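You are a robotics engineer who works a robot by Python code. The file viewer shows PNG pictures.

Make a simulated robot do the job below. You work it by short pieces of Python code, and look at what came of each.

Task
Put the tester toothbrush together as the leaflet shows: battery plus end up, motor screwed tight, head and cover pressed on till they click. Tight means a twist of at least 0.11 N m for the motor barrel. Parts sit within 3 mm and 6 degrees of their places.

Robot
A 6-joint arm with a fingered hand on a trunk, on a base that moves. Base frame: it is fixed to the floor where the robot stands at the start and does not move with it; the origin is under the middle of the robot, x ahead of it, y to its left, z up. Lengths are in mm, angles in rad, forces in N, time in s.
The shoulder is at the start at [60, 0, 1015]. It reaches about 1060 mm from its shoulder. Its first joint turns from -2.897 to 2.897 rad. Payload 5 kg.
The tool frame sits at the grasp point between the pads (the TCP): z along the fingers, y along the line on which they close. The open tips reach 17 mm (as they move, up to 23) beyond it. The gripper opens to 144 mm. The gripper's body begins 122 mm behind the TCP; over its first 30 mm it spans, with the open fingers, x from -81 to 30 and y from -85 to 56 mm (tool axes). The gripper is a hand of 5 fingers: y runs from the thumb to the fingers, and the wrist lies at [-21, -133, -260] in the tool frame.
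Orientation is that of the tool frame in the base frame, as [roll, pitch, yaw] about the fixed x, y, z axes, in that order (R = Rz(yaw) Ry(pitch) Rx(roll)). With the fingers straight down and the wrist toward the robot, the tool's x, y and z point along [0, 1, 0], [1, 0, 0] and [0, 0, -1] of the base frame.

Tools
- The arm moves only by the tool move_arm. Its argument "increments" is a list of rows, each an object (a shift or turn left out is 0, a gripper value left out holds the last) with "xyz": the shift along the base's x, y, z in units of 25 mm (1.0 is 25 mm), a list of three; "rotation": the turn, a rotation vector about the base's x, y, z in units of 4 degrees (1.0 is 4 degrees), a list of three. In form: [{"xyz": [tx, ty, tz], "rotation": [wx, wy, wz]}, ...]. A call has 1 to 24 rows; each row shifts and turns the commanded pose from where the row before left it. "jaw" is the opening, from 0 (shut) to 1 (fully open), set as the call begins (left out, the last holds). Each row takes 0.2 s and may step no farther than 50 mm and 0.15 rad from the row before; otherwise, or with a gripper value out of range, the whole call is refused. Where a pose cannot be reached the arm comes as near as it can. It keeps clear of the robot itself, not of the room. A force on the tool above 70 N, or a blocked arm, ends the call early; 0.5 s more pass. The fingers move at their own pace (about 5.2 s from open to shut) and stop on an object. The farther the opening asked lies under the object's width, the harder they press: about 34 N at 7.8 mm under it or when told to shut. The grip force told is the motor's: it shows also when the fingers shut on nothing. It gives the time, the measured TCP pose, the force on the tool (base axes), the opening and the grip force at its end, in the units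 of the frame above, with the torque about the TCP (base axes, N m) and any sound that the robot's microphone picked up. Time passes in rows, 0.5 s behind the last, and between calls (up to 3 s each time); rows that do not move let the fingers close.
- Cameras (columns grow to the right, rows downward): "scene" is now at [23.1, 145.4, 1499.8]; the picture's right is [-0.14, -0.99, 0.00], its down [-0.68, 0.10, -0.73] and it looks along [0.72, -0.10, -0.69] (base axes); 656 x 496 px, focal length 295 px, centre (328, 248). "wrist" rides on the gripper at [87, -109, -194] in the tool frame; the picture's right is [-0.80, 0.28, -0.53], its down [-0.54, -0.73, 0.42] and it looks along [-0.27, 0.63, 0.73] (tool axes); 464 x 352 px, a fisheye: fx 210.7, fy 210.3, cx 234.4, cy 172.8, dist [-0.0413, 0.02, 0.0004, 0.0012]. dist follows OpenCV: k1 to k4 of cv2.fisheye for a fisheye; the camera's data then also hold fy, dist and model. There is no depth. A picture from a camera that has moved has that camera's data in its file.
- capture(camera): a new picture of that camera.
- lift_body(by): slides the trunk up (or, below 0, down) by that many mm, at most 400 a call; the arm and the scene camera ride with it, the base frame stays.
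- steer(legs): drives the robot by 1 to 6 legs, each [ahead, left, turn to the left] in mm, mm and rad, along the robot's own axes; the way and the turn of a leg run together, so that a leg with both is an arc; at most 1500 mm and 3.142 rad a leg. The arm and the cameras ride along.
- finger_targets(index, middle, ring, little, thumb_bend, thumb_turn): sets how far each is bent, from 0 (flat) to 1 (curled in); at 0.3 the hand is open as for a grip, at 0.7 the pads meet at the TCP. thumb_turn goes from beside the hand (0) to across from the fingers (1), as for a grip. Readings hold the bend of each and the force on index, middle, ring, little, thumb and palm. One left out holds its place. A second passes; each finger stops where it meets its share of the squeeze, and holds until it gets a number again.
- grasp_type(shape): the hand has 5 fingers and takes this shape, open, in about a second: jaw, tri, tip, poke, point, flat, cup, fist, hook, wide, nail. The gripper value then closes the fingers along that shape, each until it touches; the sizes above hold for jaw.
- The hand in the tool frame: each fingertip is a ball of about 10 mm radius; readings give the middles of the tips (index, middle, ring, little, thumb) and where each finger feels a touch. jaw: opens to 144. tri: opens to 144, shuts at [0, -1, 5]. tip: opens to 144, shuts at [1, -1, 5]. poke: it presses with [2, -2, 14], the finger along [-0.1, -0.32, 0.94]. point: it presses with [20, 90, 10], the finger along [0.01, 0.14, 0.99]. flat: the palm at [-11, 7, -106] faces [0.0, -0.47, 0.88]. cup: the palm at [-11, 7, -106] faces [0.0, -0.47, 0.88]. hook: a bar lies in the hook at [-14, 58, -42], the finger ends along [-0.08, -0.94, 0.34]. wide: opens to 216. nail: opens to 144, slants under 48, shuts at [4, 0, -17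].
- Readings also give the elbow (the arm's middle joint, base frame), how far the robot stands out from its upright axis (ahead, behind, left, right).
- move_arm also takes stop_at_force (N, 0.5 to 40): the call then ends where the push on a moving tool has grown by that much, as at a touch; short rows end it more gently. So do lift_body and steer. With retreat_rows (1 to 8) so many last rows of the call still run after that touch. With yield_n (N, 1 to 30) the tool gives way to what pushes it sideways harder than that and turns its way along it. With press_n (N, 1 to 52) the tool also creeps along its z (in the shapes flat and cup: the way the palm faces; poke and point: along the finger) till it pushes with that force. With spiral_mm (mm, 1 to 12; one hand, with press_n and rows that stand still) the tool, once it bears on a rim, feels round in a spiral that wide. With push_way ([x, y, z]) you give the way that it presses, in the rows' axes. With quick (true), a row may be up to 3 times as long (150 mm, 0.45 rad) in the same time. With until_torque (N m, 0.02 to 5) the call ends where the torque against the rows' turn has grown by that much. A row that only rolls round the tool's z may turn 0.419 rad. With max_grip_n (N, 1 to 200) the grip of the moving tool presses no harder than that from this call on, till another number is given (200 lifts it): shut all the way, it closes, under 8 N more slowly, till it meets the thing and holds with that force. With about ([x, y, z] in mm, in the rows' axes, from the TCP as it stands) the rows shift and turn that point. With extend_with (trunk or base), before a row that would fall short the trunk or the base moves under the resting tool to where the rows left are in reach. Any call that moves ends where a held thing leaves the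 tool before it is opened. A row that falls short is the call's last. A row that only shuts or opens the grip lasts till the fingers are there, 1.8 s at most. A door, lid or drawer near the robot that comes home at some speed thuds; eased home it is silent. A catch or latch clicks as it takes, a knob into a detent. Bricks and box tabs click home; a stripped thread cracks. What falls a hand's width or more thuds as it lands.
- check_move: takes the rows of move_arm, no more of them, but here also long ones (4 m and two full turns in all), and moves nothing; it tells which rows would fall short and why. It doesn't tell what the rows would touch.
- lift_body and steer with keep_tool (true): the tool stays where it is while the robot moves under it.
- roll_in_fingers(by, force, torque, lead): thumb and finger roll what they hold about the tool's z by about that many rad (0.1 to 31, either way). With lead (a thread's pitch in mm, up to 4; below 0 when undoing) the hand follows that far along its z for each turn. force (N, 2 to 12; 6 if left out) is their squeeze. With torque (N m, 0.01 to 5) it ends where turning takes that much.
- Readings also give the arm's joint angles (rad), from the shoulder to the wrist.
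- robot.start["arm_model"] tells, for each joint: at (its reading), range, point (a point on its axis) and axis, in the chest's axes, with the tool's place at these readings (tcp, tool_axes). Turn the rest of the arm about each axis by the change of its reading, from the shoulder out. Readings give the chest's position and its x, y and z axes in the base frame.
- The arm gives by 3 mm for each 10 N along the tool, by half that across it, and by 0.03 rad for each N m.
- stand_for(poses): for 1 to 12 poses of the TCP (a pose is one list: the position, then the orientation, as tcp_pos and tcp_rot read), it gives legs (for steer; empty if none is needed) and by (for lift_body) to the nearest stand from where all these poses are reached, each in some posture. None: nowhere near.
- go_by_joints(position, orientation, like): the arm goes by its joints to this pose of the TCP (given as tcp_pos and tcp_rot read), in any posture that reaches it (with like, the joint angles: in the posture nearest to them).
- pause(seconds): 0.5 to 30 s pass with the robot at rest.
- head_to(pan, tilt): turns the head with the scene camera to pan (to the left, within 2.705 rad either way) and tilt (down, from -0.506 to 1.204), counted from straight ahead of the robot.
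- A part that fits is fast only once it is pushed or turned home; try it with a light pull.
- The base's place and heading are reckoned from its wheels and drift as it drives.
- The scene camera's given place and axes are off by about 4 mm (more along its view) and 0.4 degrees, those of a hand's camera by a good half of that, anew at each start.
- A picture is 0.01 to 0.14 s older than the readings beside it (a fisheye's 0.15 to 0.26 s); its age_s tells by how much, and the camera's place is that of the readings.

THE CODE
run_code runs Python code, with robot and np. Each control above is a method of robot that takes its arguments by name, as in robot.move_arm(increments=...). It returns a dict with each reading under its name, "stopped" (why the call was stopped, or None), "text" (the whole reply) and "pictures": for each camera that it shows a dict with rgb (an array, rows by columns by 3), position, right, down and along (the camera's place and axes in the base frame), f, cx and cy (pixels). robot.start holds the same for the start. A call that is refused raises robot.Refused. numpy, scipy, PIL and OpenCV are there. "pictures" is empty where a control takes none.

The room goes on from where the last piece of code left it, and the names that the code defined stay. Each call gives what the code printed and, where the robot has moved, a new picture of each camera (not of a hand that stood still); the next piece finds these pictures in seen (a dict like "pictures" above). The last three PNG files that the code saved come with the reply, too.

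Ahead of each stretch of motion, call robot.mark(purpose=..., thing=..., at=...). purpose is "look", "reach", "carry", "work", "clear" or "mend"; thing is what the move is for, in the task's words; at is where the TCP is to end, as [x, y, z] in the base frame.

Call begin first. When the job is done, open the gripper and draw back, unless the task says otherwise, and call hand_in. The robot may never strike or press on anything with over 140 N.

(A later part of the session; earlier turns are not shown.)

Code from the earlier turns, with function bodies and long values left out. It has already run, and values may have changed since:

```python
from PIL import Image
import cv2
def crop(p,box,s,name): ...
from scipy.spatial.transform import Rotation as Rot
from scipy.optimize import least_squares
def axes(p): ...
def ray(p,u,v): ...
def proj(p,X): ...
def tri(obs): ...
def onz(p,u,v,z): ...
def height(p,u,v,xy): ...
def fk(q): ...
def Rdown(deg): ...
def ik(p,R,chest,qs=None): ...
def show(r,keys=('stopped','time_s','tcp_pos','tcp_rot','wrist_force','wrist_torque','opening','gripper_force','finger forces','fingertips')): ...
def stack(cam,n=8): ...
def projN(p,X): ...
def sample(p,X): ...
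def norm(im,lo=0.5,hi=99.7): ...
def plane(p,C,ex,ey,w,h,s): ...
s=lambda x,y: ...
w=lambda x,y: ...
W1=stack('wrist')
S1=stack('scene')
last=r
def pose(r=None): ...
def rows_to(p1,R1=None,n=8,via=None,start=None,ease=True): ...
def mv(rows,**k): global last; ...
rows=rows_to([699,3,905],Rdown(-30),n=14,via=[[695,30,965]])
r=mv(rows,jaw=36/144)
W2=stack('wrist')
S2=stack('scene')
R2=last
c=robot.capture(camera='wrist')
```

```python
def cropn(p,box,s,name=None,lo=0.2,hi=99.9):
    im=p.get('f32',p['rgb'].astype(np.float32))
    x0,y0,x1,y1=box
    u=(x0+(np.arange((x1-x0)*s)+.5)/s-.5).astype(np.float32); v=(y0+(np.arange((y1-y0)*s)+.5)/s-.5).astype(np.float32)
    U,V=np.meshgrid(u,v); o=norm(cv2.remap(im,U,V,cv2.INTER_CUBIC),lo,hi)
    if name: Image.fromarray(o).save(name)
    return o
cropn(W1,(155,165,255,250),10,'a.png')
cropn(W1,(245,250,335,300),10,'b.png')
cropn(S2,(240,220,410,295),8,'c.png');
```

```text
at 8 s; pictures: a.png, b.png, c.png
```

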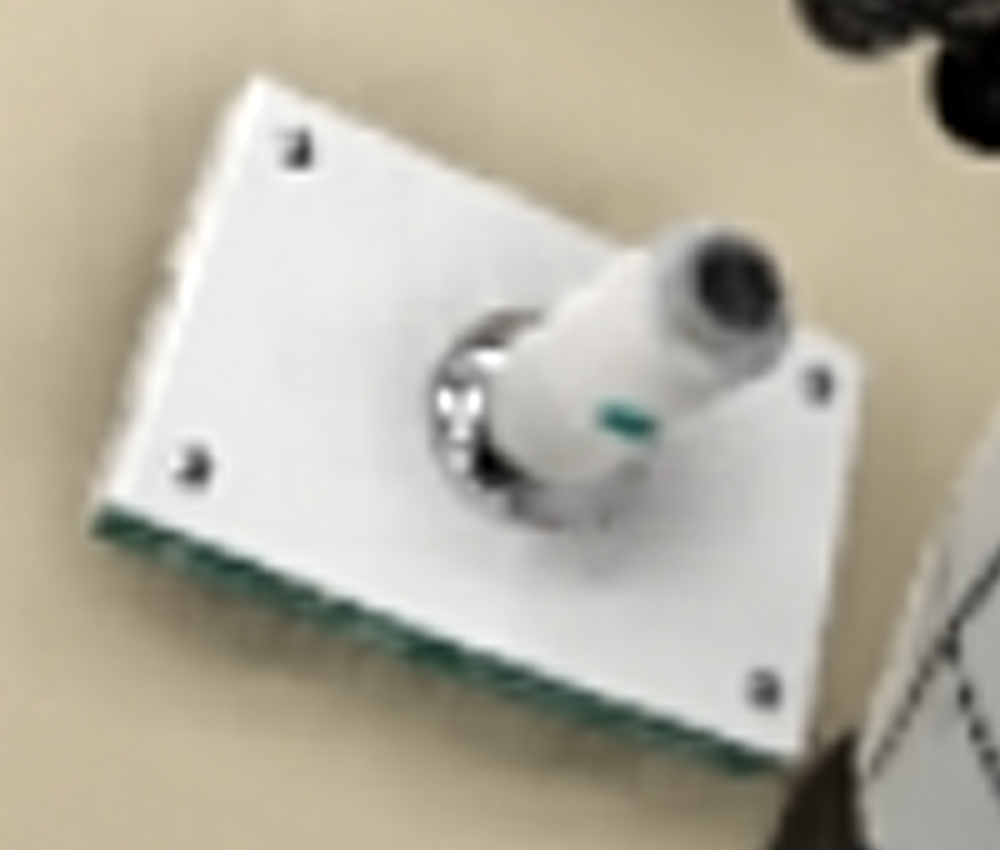

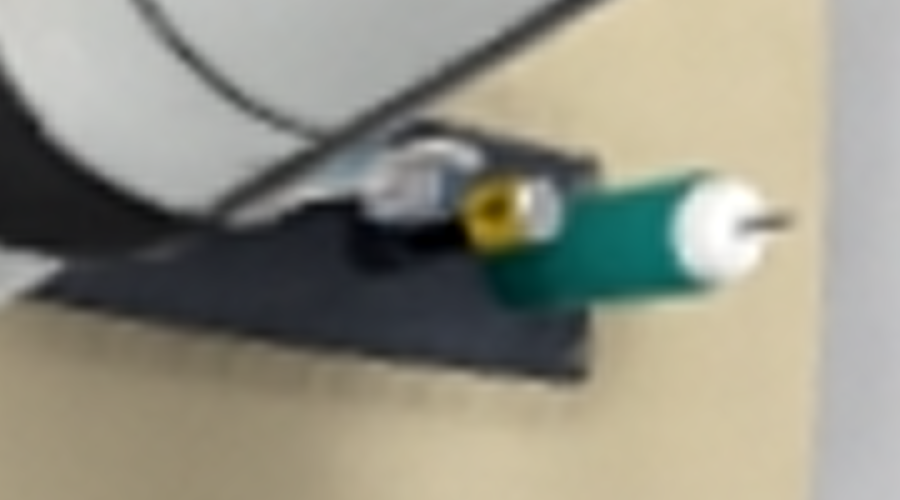

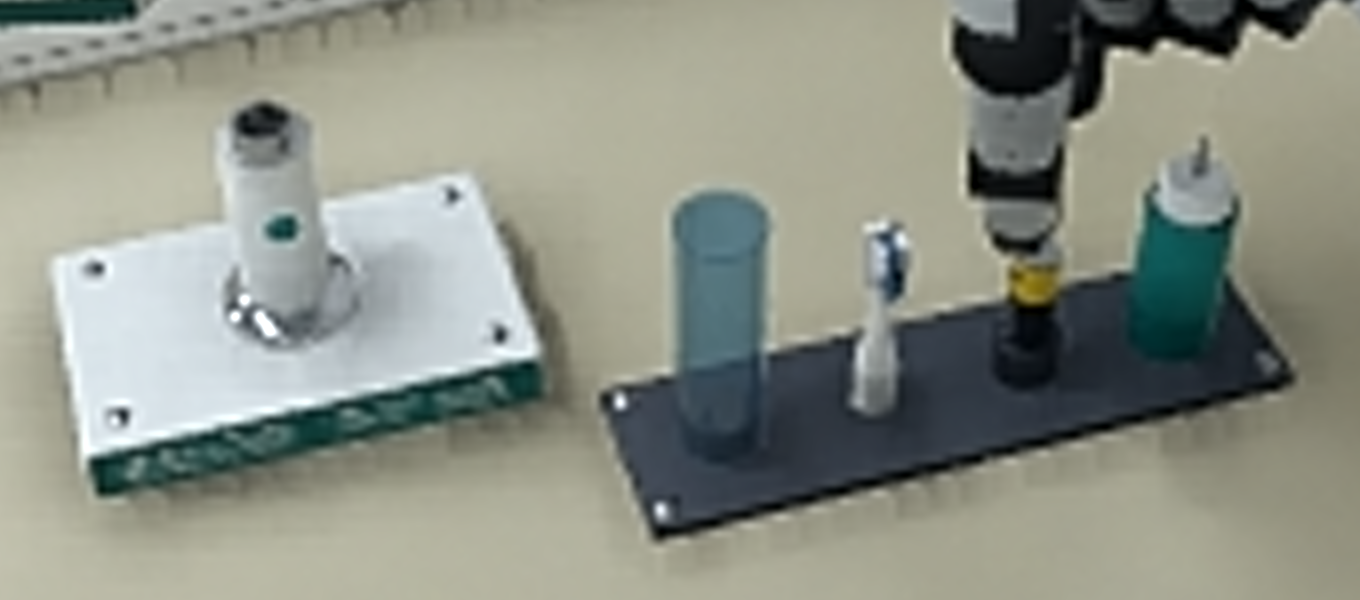

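```python
V={'W1':W1,'W2':W2,'S2':S2}
OB=[]
def add(v,org,s,d,sig=0.3):
    for n,(x,y) in d.items(): OB.append((v,n,org[0]+x/s,org[1]+y/s,sig))
add('W1',(155,165),10,dict(H=(737,281),btn=(626,422),FL=(294,149),FR=(817,384),NL=(192,466),NR=(762,689),cFL=(254,68),cFR=(865,350),cNR=(803,760),cNL=(94,497)))
add('W1',(245,250),10,dict(bat=(540,208),tNR=(587,378),tFR=(598,156)))
add('W1',(245,250),10,dict(shaft=(792,218)),.5)
add('W2',(0,140),10,dict(H=(325,204),btn=(385,444),FL=(149,258),FR=(861,232),NL=(106,733),NR=(874,695),cFL=(103,197),cFR=(931,160),cNR=(966,776),cNL=(42,832)))
OB.pop()
add('W2',(100,185),9,dict(bat=(1005,371),cov=(371,429),tFL=(76,353),tNL=(150,742),tFR=(1203,210),sFL=(120,386),sNL=(178,690)))
add('S2',(240,220),8,dict(H=(261,119),btn=(282,228),FL=(93,268),FR=(448,193),NL=(118,416),NR=(497,331),cFL=(52,258),cFR=(470,171),cNR=(543,356),cNL=(87,459),cov=(721,221),tFL=(598,391),tNL=(655,533),tNR=(1297,374),sFL=(621,402),sNL=(664,511)))
add('S2',(240,220),8,dict(shaft=(1204,139),bat=(1037,251)),.5)
def corr(p,c):
    q=dict(p); A=axes(p); U,_,Vt=np.linalg.svd(A); A=U@Vt
    q['position']=p['position']+A.T@c[:3]; B=Rot.from_rotvec(np.radians(c[3:6])).as_matrix().T@A
    q['right'],q['down'],q['along']=B; return q
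FIX=[]
def bundle():
    global CW,CS,PT,CV
    names=sorted({o[1] for o in OB}); vs=sorted(V)
    X0=[tri([(V[o[0]],o[2],o[3]) for o in OB if o[1]==n])[0] for n in names]
    def un(x):
        pts=dict(zip(names,x[12+6*len(vs):].reshape(-1,3)))
        cams={v:corr(corr(V[v],x[:6] if v[0]=='W' else x[6:12]),x[12+6*i:18+6*i]) for i,v in enumerate(vs)}
        return pts,cams
    def f(x):
        pts,cams=un(x)
        r=[(proj(cams[v],pts[n])-[a,b])/sg for v,n,a,b,sg in OB]
        r+=[(proj(cams[v],X)-[a,b])/sg for v,X,a,b,sg in FIX]
        r+=[x[:3]/2,x[3:6]/.25,x[6:9]/4,x[9:12]/.4,(x[12:12+6*len(vs)].reshape(-1,6)/[.3,.3,.3,.06,.06,.06]).ravel()]
        for g in (['FL','FR','NL','NR'],['cFL','cFR','cNL','cNR'],['tFL','tFR','tNL','tNR']):
            z=np.array([pts[k][2] for k in g]); r.append((z-z.mean())/.15)
        r.append((np.mean([pts[k] for k in ['FL','FR','NL','NR']],0)-pts['H'])[:2]/.2)
        return np.concatenate(r)
    R=least_squares(f,np.r_[np.zeros(12+6*len(vs)),np.ravel(X0)],loss='soft_l1',f_scale=2)
    CW,CS=R.x[:6],R.x[6:12]; PT,CV=un(R.x); sd=np.sqrt(np.diag(np.linalg.inv(R.jac.T@R.jac)))
    print('CW',CW,sd[:6],'\nCS',CS,'rms',np.sqrt(np.mean(R.fun[:2*len(OB)]**2)))
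    for n,e in zip(names,sd[12+6*len(vs):].reshape(-1,3)): print(n,PT[n].round(1),e.round(1))
bundle()
p,R=pose(R2)
for i in (0,4):
    X=p+R@np.array(R2['fingertips'][i]); print(i,(proj(W2,X)-[100,185])*9,(proj(CV['W2'],X)-[100,185])*9,(proj(CV['S2'],X)-[240,220])*8)
```

```text
CW [-0.088 -0.386 -0.268 -0.012 -0.149 -0.103] [1.663 1.863 1.802 0.167 0.151 0.177] 
CS [-1.424 -0.132  2.045  0.166  0.24   0.29 ] rms 0.5353175349850338
FL [770.5 292.2 817.6] [2.8 2.  2.7]
FR [789.2 176.6 817.6] [2.9 1.9 2.7]
H [746.8 229.1 892.7] [2.6 1.8 2.4]
NL [704.5 281.6 817.6] [2.5 1.8 2.7]
NR [723.1 166.  817.6] [2.5 1.7 2.7]
bat [701.1   1.2 850.5] [2.4 2.  3. ]
btn [733.  226.9 861.8] [2.6 1.8 2.6]
cFL [780.8 306.1 814.5] [2.9 2.1 2.7]
cFR [803.8 168.1 814.5] [3.  1.9 2.7]
cNL [691.2 292.8 814.5] [2.5 1.9 2.7]
cNR [714.4 152.4 814.6] [2.5 1.7 2.7]
cov [684.5 101.7 892. ] [2.2 1.6 2.7]
sFL [705.6 129.  798.1] [2.5 1.7 3.2]
sNL [658.9 121.5 798.9] [2.2 1.6 3.1]
shaft [709.6 -49.3 881.6] [2.9 2.7 3.3]
tFL [710.2 136.1 798.8] [2.5 1.7 3. ]
tFR [744.1 -74.2 798.8] [2.8 2.4 3. ]
tNL [650.9 126.2 798.8] [2.2 1.6 3. ]
tNR [685.8 -84.9 798.8] [2.5 2.3 3. ]
0 [1206.423  137.659] [1211.673  140.661] [1069.882   86.   ]
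4 [1088.803  514.618] [1093.284  517.06 ] [1024.066  205.981]
at 8 s; pictures: none, as the robot has not moved
```

```python
RB=Rdown(-30)
tgt=np.array([701.1,1.2,843])-RB@np.array([0.5,-1.3,5.5])
robot.mark(purpose='reach',thing='battery',at=tgt.tolist()); print(tgt)
r=mv(rows_to(tgt,RB,n=7))
W3=stack('wrist');R3=last
cropn(W3,(170,160,290,270),9,'a.png');
```

```text
[701.976   0.117 848.5  ]
stopped None
time_s 10.2
tcp_pos [701.6, 1.9, 849.8]
tcp_rot [3.141, 0.003, 1.042]
wrist_force [1.2, 0.3, 0.3]
wrist_torque [-0.04, -0.02, 0.0]
opening 37.6
gripper_force 0.0
finger forces [0.0, 0.0, 0.0, 0.0, 0.0, 0.1]
fingertips [[6.2, 28.5, 5.5], [-16.7, -6.0, -66.7], [-34.9, -9.9, -77.3], [-51.9, -12.9, -88.6], [-0.4, -29.9, 5.3]]
* joints allow a turn about the tool's z of [3.491, -0.349]
at 10 s; pictures: scene, wrist, a.png
```

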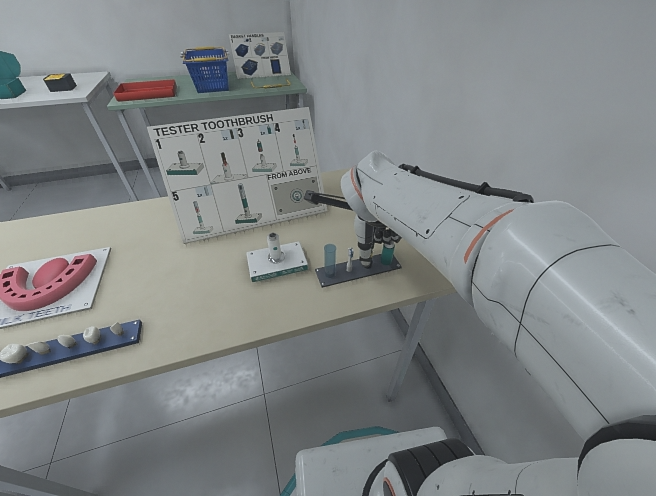

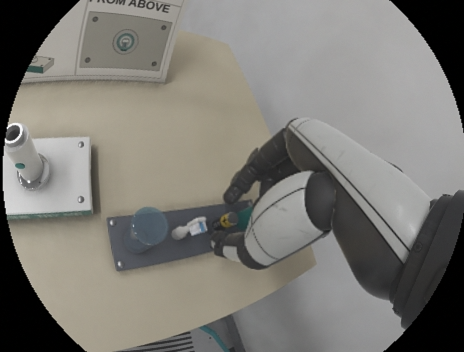

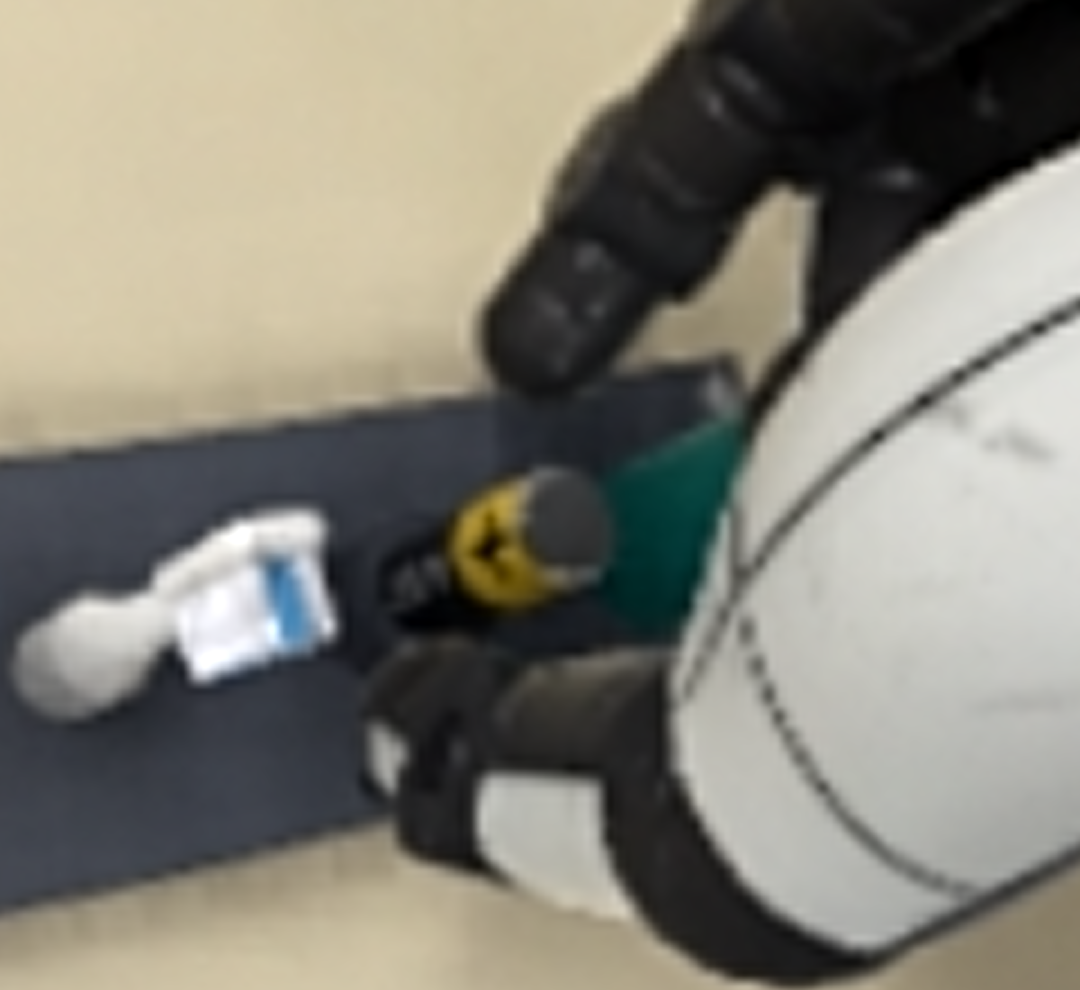

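```python
print(last['text'])
S3=stack('scene')
cropn(S3,(320,200,420,290),11,'a.png');cropn(W3,(0,115,150,280),7,'b.png');cropn(W3,(210,110,340,220),9,'c.png',0.2,60);
c=corr(W3,CW)
print((proj(c,PT['bat'])-[170,160])*9)
p,R=pose(R3)
for i in (0,4):
    X=p+R@np.array(R3['fingertips'][i]); print(i,(proj(c,X)-[170,160])*9)
```

```text
time_s: 10.2
tcp_pos: [701.6, 1.9, 849.8]
tcp_rot: [3.141, 0.003, 1.042]
wrist_force: [1.2, 0.3, 0.3]
wrist_torque: [-0.04, -0.02, 0.0]
opening: 37.6
gripper_force: 0.0
shape: tip
bend: [0.6, 0.93, 0.95, 0.96, 0.61, 1.0]
finger forces: [0.0, 0.0, 0.0, 0.0, 0.0, 0.1]
fingertips: [[6.2, 28.5, 5.5], [-16.7, -6.0, -66.7], [-34.9, -9.9, -77.3], [-51.9, -12.9, -88.6], [-0.4, -29.9, 5.3]]
joint angles: [-0.056, -0.281, 0.0, 2.208, -0.747, 0.845, 0.674]
elbow: [177.8, 28.5, 1218.2]
joints allow a turn about the tool's z of: [3.491, -0.349]
trunk travel left (down, up): [-275.0, 315.0]
robot x, y, heading: [177.2, 28.0, -0.001]
stands out: [589.0, 319.0, 319.0, 319.0]
chest position: [180.2, 31.2, 864.7]
chest axes: [[1.0, -0.0001, -0.0003], [0.0001, 1.0, -0.0004], [0.0003, 0.0004, 1.0]]
head pan, tilt: [-0.14, 0.757]
[559.356 521.659]
0 [555.252 329.565]
4 [457.123 737.575]
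at 10 s; pictures: a.png, b.png, c.png
```

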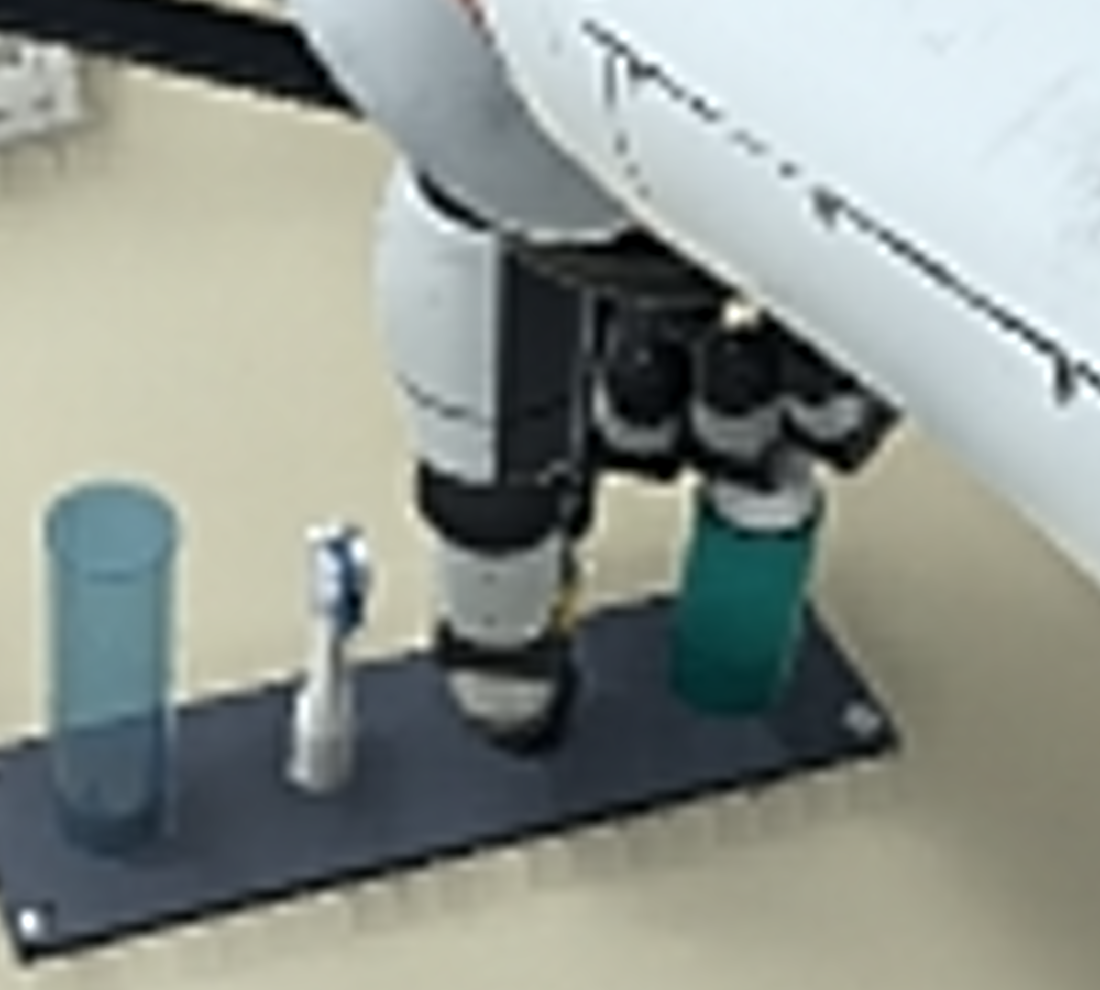

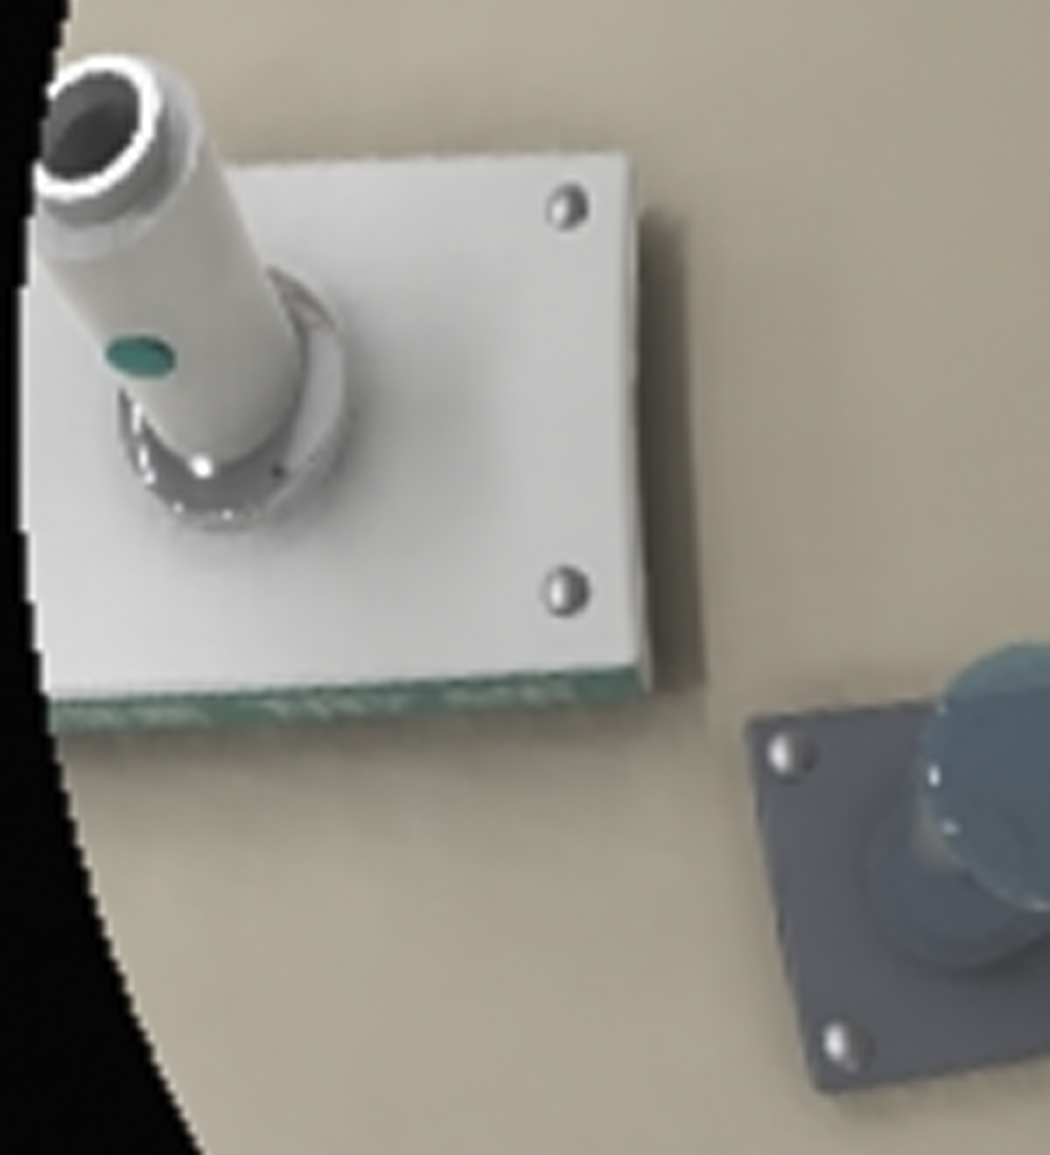

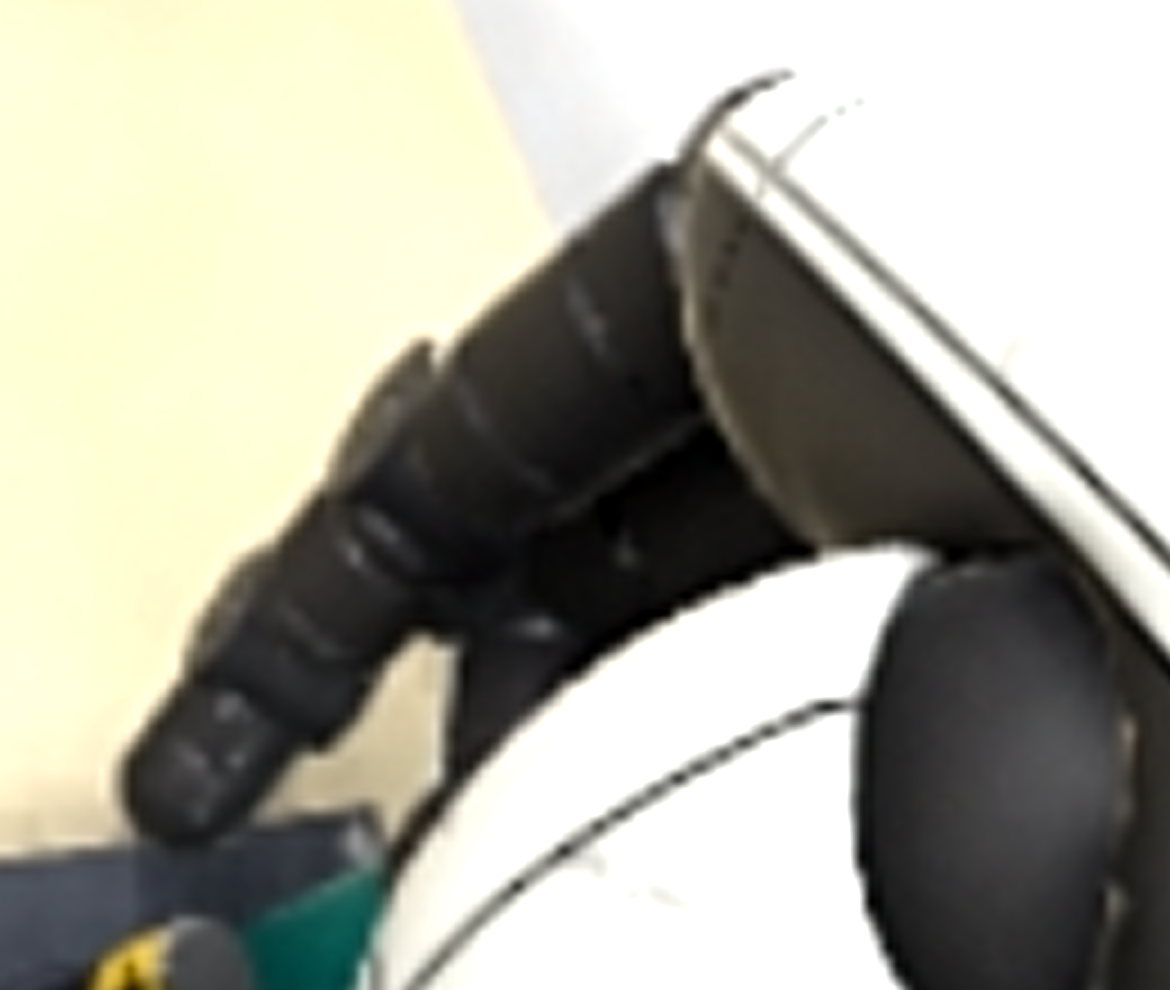

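```python
r=robot.pause(seconds=0.5); show(r); last=r
V['W3']=W3
add('W3',(0,115),7,dict(H=(95,126),btn=(140,357),FR=(566,206),NR=(565,591),cFR=(629,152),cNR=(639,665),tFL=(745,720),tNL=(816,1094),sFL=(791,754),sNL=(843,1045)))
add('W3',(170,160),9,dict(bat=(562,522),tFR=(732,353)))
bundle()
```

```text
stopped None
time_s 10.7
tcp_pos [701.9, -0.6, 848.7]
tcp_rot [3.141, 0.003, 1.04]
wrist_force [0.1, 0.5, 0.7]
wrist_torque [-0.01, 0.0, 0.07]
opening 38.0
gripper_force 0.1
finger forces [0.0, 0.0, 0.0, 0.0, 0.0, 0.0]
fingertips [[6.6, 27.6, 5.7], [-18.9, -5.3, -67.0], [-34.9, -9.9, -77.3], [-51.9, -12.9, -88.6], [-0.4, -29.9, 5.3]]
* mean force [-0.35, -0.13, 0.17]
CW [ 0.026  0.445 -0.961 -0.053 -0.122 -0.107] [1.638 1.74  1.825 0.152 0.144 0.173] 
CS [-1.63   0.085  3.003  0.178  0.251  0.275] rms 0.6398802280761112
FL [768.4 291.5 819.3] [2.4 1.9 2.5]
FR [787.2 176.7 819.3] [2.5 1.8 2.5]
H [745.  228.7 893.7] [2.3 1.8 2.2]
NL [702.8 281.  819.3] [2.2 1.8 2.5]
NR [721.2 166.1 819.3] [2.2 1.6 2.5]
bat [699.5   2.  852.2] [2.1 1.9 2.8]
btn [730.8 226.8 863.8] [2.2 1.7 2.4]
cFL [778.4 305.3 816.6] [2.6 2.  2.5]
cFR [801.4 168.1 816.6] [2.6 1.9 2.5]
cNL [689.3 292.2 816.6] [2.2 1.8 2.5]
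cNR [712.  152.9 816.6] [2.1 1.6 2.5]
cov [682.8 102.1 893.5] [2.  1.6 2.6]
sFL [703.5 128.7 800.3] [2.1 1.6 3. ]
sNL [656.8 121.7 801.6] [1.9 1.5 2.8]
shaft [707.7 -48.2 883.4] [2.7 2.6 3.1]
tFL [708.2 136.2 801.2] [2.1 1.6 2.7]
tFR [742.  -72.9 801.2] [2.4 2.2 2.7]
tNL [648.9 126.6 801.2] [1.9 1.5 2.7]
tNR [683.8 -83.4 801.2] [2.2 2.2 2.7]
at 11 s; pictures: scene, wrist
```

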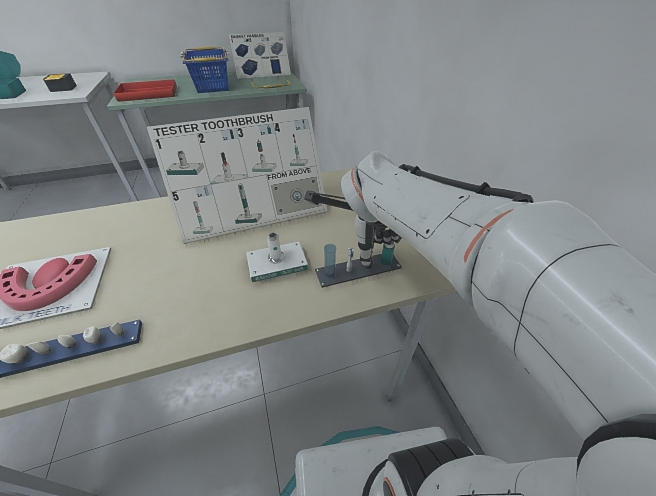

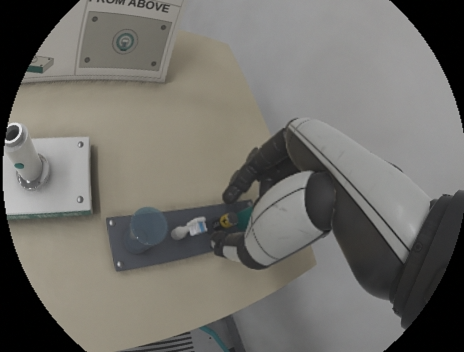

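```python
def step(d,n=2,rot=(0,0,0)): return [{'xyz':(np.array(d,float)/25/n).tolist(),'rotation':(np.array(rot,float)/4/n).tolist()} for i in range(n)]
def still(n): return [{'xyz':[0,0,0]} for i in range(n)]
r=mv(step(RB@np.array([-1.0,-1.3,0]),2)+still(2),jaw=23/144,max_grip_n=10)
W4=stack('wrist');R4=last
cropn(W4,(190,170,280,265),11,'a.png');
c=corr(W4,CW)
print((proj(c,PT['bat'])-[190,170])*11)
p,R=pose(R4); print('bat in tool',R.T@(PT['bat']-p))
for i in (0,4):
    X=p+R@np.array(R4['fingertips'][i]); print(i,(proj(c,X)-[190,170])*11)
```

```text
stopped None
time_s 14.6
tcp_pos [699.1, 1.4, 850.1]
tcp_rot [-3.14, 0.003, 1.04]
wrist_force [-2.3, 1.5, 1.3]
wrist_torque [0.02, 0.01, 0.0]
opening 24.4
gripper_force 0.0
finger forces [0.1, 0.1, 0.0, 0.0, 3.0, 0.0]
fingertips [[0.8, 21.5, 4.6], [-13.2, -2.6, -82.4], [-36.2, -5.9, -92.8], [-53.1, -8.7, -99.8], [-0.8, -13.9, 2.5]]
* mean force [-3.34, 2.42, 1.67]
* touch [None, None, None, None, [0.2, -4.1, 4.2]]
* joints allow a turn about the tool's z of [3.491, -0.349]
[468.284 509.885]
bat in tool [ 0.736  0.023 -2.149]
0 [492.865 360.817]
4 [415.683 643.499]
at 15 s; pictures: scene, wrist, a.png
```

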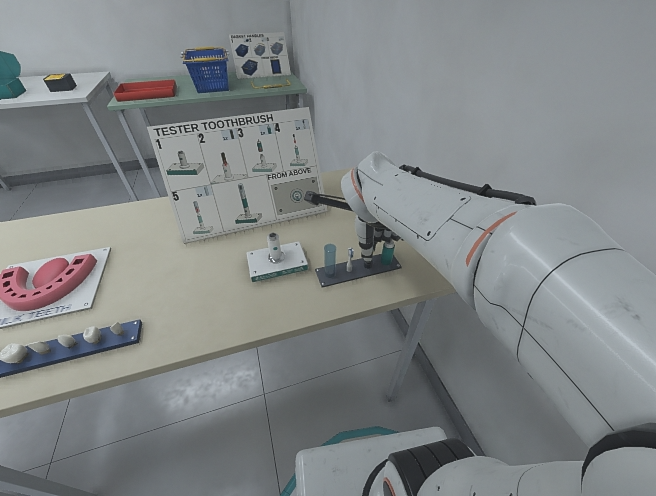

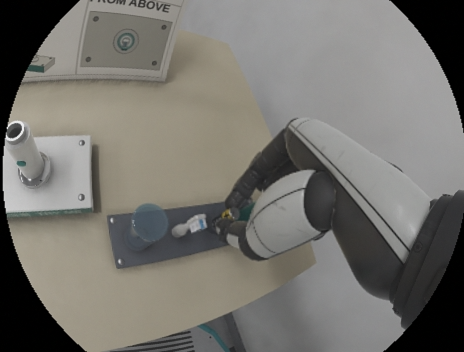

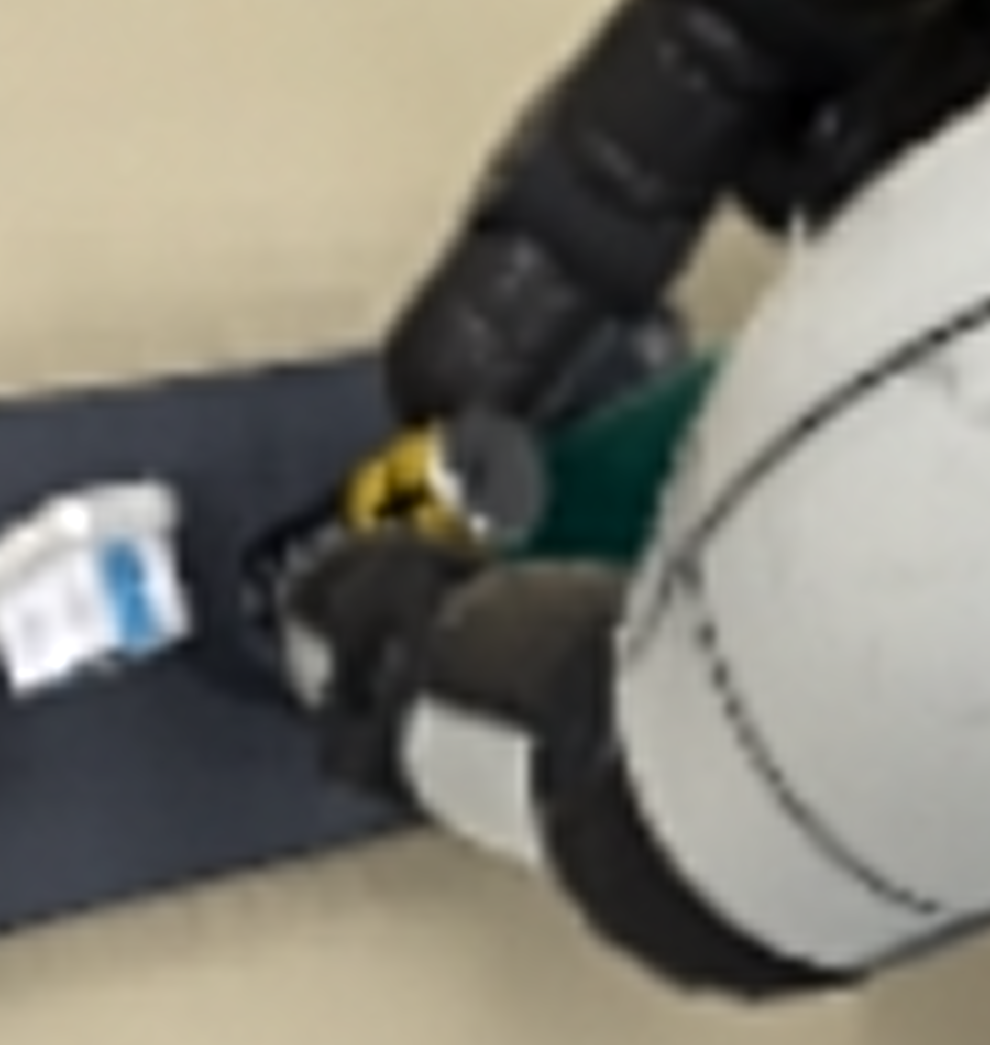

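```python
print(last['text'])
r=mv(step(RB@np.array([0,-1.5,0]),2)+still(4),jaw=0,max_grip_n=10)
W5=stack('wrist');R5=last
cropn(W5,(190,170,280,265),11,'a.png');
print(last['bend'])
```

```text
time_s: 14.6
tcp_pos: [699.1, 1.4, 850.1]
tcp_rot: [-3.14, 0.003, 1.04]
wrist_force: [-2.3, 1.5, 1.3]
mean force: [-3.34, 2.42, 1.67]
wrist_torque: [0.02, 0.01, 0.0]
opening: 24.4
gripper_force: 0.0
shape: tip
bend: [0.64, 1.0, 1.0, 1.0, 0.66, 1.0]
finger forces: [0.1, 0.1, 0.0, 0.0, 3.0, 0.0]
fingertips: [[0.8, 21.5, 4.6], [-13.2, -2.6, -82.4], [-36.2, -5.9, -92.8], [-53.1, -8.7, -99.8], [-0.8, -13.9, 2.5]]
touch: [-, -, -, -, [0.2, -4.1, 4.2]]
joint angles: [-0.056, -0.288, 0.0, 2.213, -0.745, 0.846, 0.672]
elbow: [177.9, 25.6, 1217.4]
joints allow a turn about the tool's z of: [3.491, -0.349]
trunk travel left (down, up): [-275.0, 315.0]
robot x, y, heading: [177.2, 28.0, -0.001]
stands out: [582.0, 319.0, 319.0, 319.0]
chest position: [180.1, 31.3, 864.7]
chest axes: [[1.0, -0.0001, -0.0001], [0.0001, 1.0, -0.0005], [0.0001, 0.0005, 1.0]]
head pan, tilt: [-0.14, 0.757]
stopped None
time_s 17.0
tcp_pos [700.3, 0.9, 850.0]
tcp_rot [3.141, 0.003, 1.042]
wrist_force [0.8, -0.5, 0.0]
wrist_torque [-0.02, -0.06, 0.0]
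opening 8.3
gripper_force 9.9
finger forces [10.1, 0.0, 0.0, 0.0, 9.4, 0.0]
fingertips [[0.9, 12.5, 6.1], [-11.7, -4.1, -81.3], [-36.1, -8.1, -92.5], [-51.8, -8.5, -99.0], [-1.5, -17.4, 3.6]]
* mean force [0.41, -0.29, -0.04]
* touch [[1.7, 5.2, 6.1], None, None, None, [-0.4, -8.7, 3.7]]
* joints allow a turn about the tool's z of [3.491, -0.349]
[0.67, 1.0, 1.0, 1.0, 0.66, 1.0]
at 17 s; pictures: scene, wrist, a.png
```

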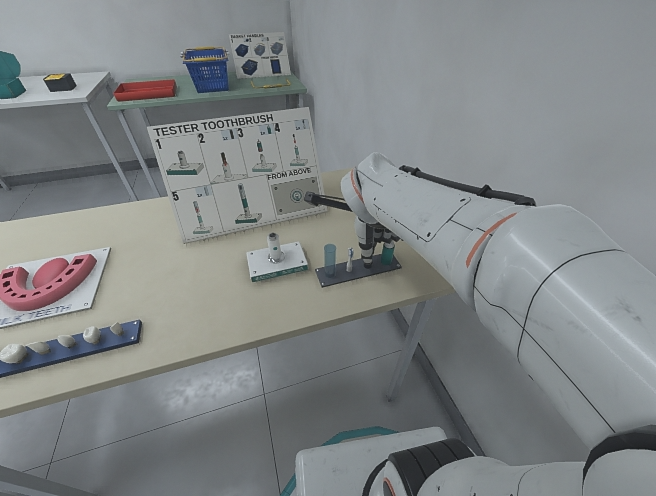

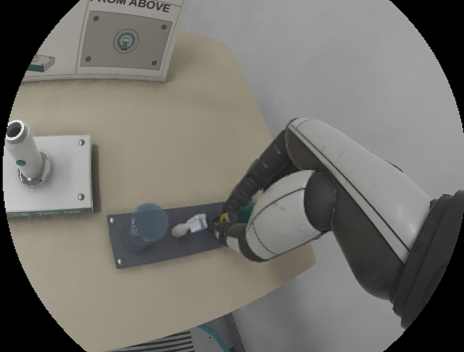

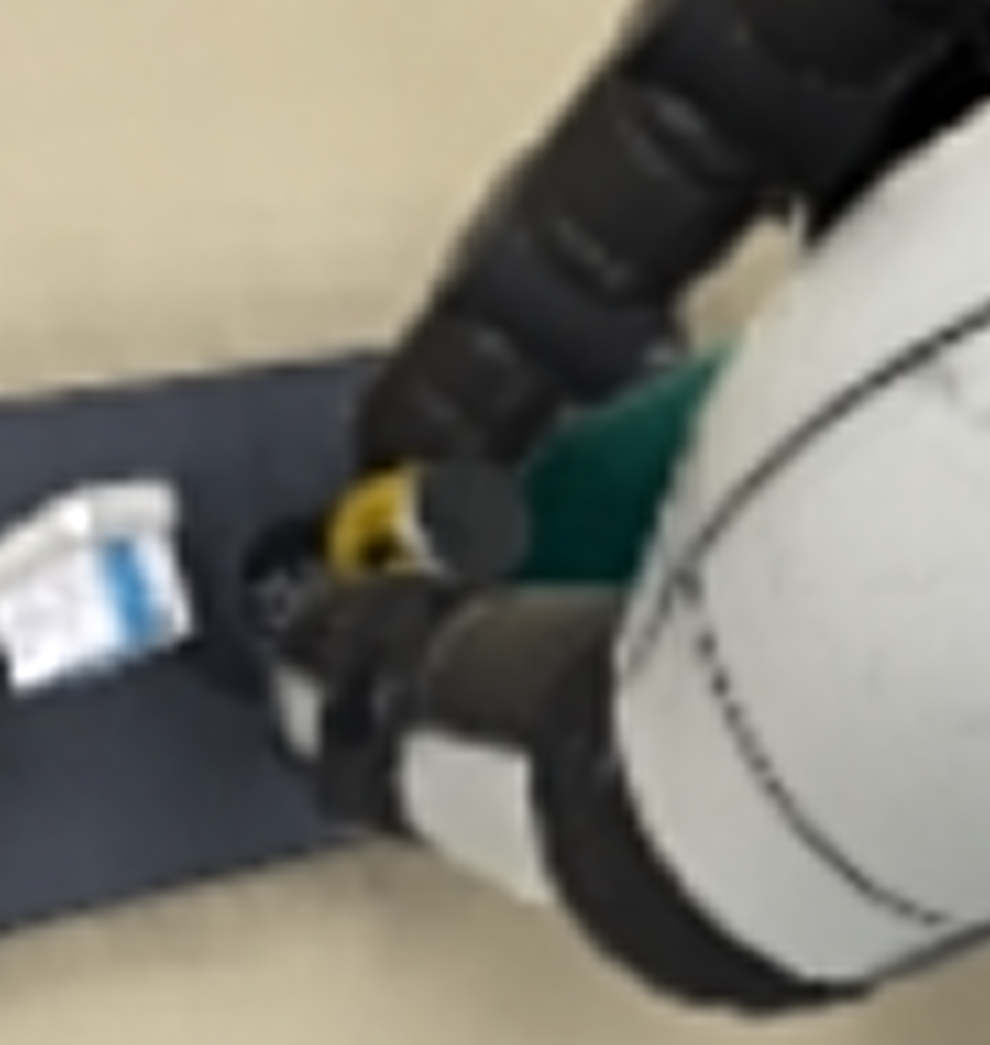

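```python
from scipy.interpolate import PchipInterpolator
def path(pts,ns,R1=None,r0=0):
    p0,R0=pose(); K=np.r_[0,np.cumsum(ns)]; Pp=np.vstack([p0]+[np.array(p,float) for p in pts])
    f=PchipInterpolator(np.r_[-1,K,K[-1]+1],np.vstack([Pp[0],Pp,Pp[-1]])); X=f(np.arange(K[-1]+1))
    rv=np.zeros(3) if R1 is None else Rot.from_matrix(R1@R0.T).as_rotvec()
    t=np.clip((np.arange(K[-1]+1)-r0)/(K[-1]-r0),0,1); t=0.35*t+0.65*(3*t**2-2*t**3)
    return [{'xyz':((X[i+1]-X[i])/25).tolist(),'rotation':(np.degrees(rv)*(t[i+1]-t[i])/4).tolist()} for i in range(K[-1])]
tgt=np.array([745.5,228.8,958])-RB@np.array([.65,-1.75,0])
robot.mark(purpose='carry',thing='battery',at=[float(tgt[0]),float(tgt[1]),912])
r=mv(path([[700.3,0.9,880],[705,22,945],[725,120,970],tgt],[5,4,4,7],RB,r0=5)+still(2))
W6=stack('wrist');S6=stack('scene');R6=last
cropn(W6,(150,170,280,290),9,'a.png');cropn(S6,(240,180,310,270),12,'b.png');
```

```text
stopped None
time_s 22.1
tcp_pos [745.1, 226.3, 957.5]
tcp_rot [-3.14, -0.007, 1.045]
wrist_force [-0.1, 0.1, -0.4]
wrist_torque [0.02, 0.04, 0.01]
opening 8.3
gripper_force 9.9
finger forces [10.1, 0.0, 0.1, 0.1, 10.1, 0.0]
fingertips [[2.5, 12.9, 6.1], [-11.9, -3.2, -83.0], [-36.7, -5.1, -93.4], [-52.7, -8.5, -99.7], [0.1, -16.9, 4.3]]
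* mean force [-0.01, 0.28, -0.09]
* touch [[2.3, 5.1, 6.3], None, None, None, [-0.1, -9.1, 4.6]]
* joints allow a turn about the tool's z of [1.222, -2.793]
at 22 s; pictures: scene, wrist, a.png, b.png
```

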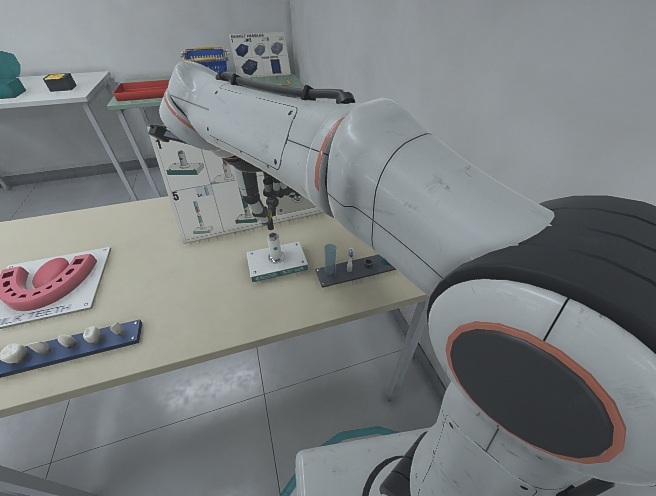

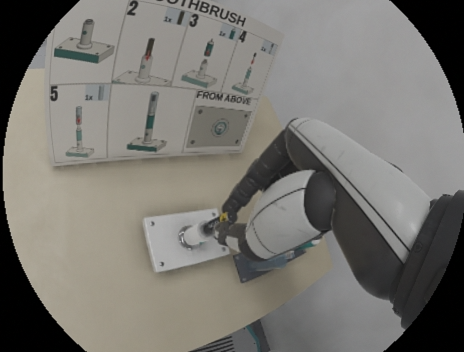

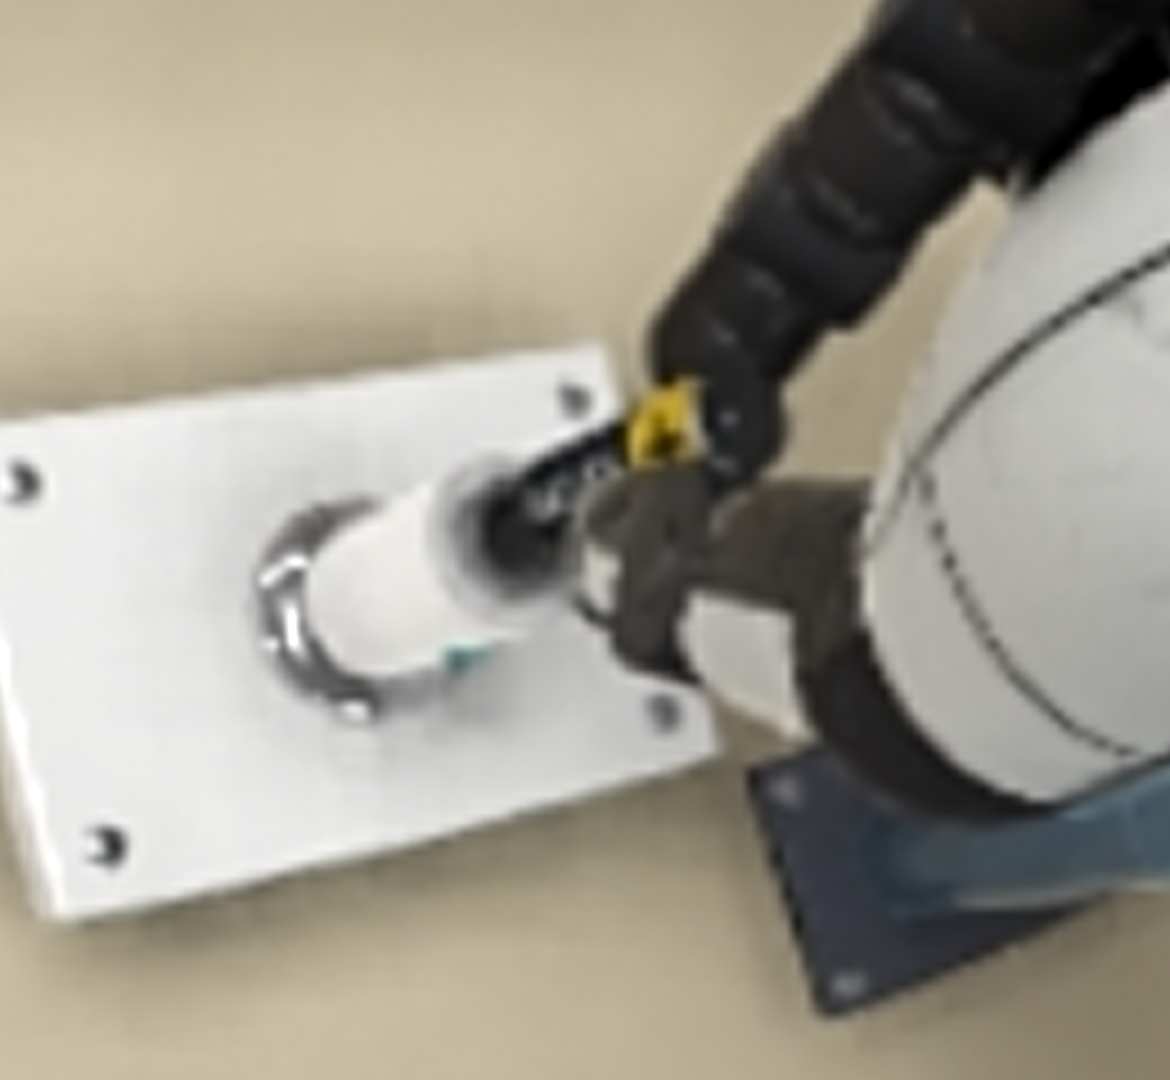

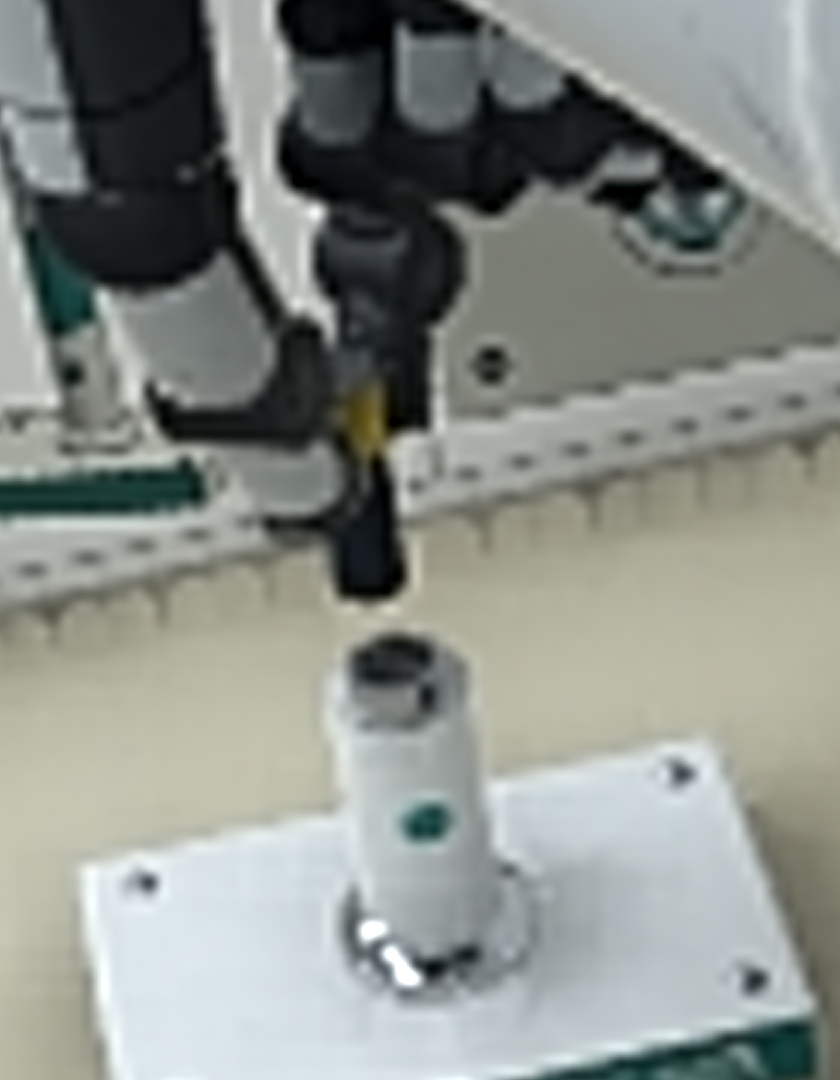

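```python
V['W6']=W6;V['S6']=S6
add('W6',(150,170),9,dict(FL=(19,484),FR=(571,398),NL=(106,846),NR=(662,712),cFR=(601,343),cNR=(721,749),cNL=(56,918),tFL=(746,772),tNL=(824,1021),sFL=(786,790),sNL=(847,984)))
add('S6',(240,180),12,dict(H=(392,659),btn=(424,822),FL=(139,882),FR=(675,772),NR=(747,977),cFL=(79,868),cFR=(706,738)))
bundle()
def side(p,ax,z0,z1,w=60,s=9,rs=(7,),hi=99.7,gam=0.7,lines=True):
    d=np.array(ax[:2])-p['position'][:2]; d/=np.linalg.norm(d); e=np.array([d[1],-d[0],0])
    im=norm(plane(p,[ax[0],ax[1],(z0+z1)/2],e,[0,0,1],w,z1-z0,s),0.2,hi); im=np.ascontiguousarray((255*(im/255.)**gam).astype(np.uint8))
    if lines:
        for a in [0]+[k*q for q in rs for k in(-1,1)]:
            x=int(round((w/2+a)*s-.5))
            for y in range(0,im.shape[0],14): cv2.line(im,(x,y),(x,y+4),(255,0,0) if a else (0,200,255),1)
    for z in range(int(np.ceil(z0/10))*10,int(z1),10):
        y=int((z1-z)*s); cv2.line(im,(0,y),(14,y),(255,0,255),1); cv2.putText(im,str(z),(16,y+4),0,.45,(255,0,255),1)
    print('right =',e.round(3),'elev',round(np.degrees(np.arctan2(p['position'][2]-(z0+z1)/2,np.linalg.norm(np.array(ax[:2])-p['position'][:2]))),1))
    return im
def both(W,S,ax,z0,z1,name='a.png',**k):
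    Image.fromarray(np.hstack([side(W,ax,z0,z1,**k),side(S,ax,z0,z1,**k)])).save(name)
both(CV['W6'],CV['S6'],PT['H'],860,980)
p,R=pose(R6); print('touch mid',p+R@np.array([1.1,-2,5.4]))
```

```text
CW [-0.487  2.351 -3.335  0.105 -0.405 -0.351] [1.515 1.484 2.032 0.126 0.131 0.16 ] 
CS [-1.359  1.411  3.312  0.215  0.065  0.107] rms 0.668460497095278
FL [763.8 293.5 821.6] [1.6 1.5 2.5]
FR [783.2 179.4 821.6] [1.6 1.4 2.5]
H [740.9 230.8 895.6] [1.5 1.4 2.4]
NL [698.5 282.6 821.7] [1.5 1.4 2.5]
NR [717.7 168.4 821.6] [1.4 1.3 2.5]
bat [697.1   5.3 854. ] [1.4 1.6 2.9]
btn [726.8 228.7 865.8] [1.5 1.4 2.5]
cFL [773.3 307.1 819.4] [1.7 1.5 2.5]
cFR [796.7 170.8 819.5] [1.6 1.5 2.5]
cNL [685.4 293.  819.4] [1.5 1.4 2.5]
cNR [708.5 155.2 819.5] [1.4 1.3 2.5]
cov [679.9 104.5 895.2] [1.4 1.3 2.7]
sFL [699.7 131.2 804.3] [1.4 1.3 2.7]
sNL [653.8 124.  804.8] [1.3 1.3 2.7]
shaft [705.7 -44.8 884.8] [2.1 2.3 3.2]
tFL [704.9 138.8 802.7] [1.4 1.3 2.7]
tFR [740.  -69.1 802.7] [1.6 1.7 2.7]
tNL [646.1 128.8 802.7] [1.3 1.3 2.7]
tNR [682.3 -80.2 802.7] [1.6 1.7 2.7]
right = [-0.928 -0.371  0.   ] elev 59.7
right = [ 0.099 -0.995  0.   ] elev 38.3
touch mid [743.934 228.292 952.111]
at 22 s; pictures: a.png
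```

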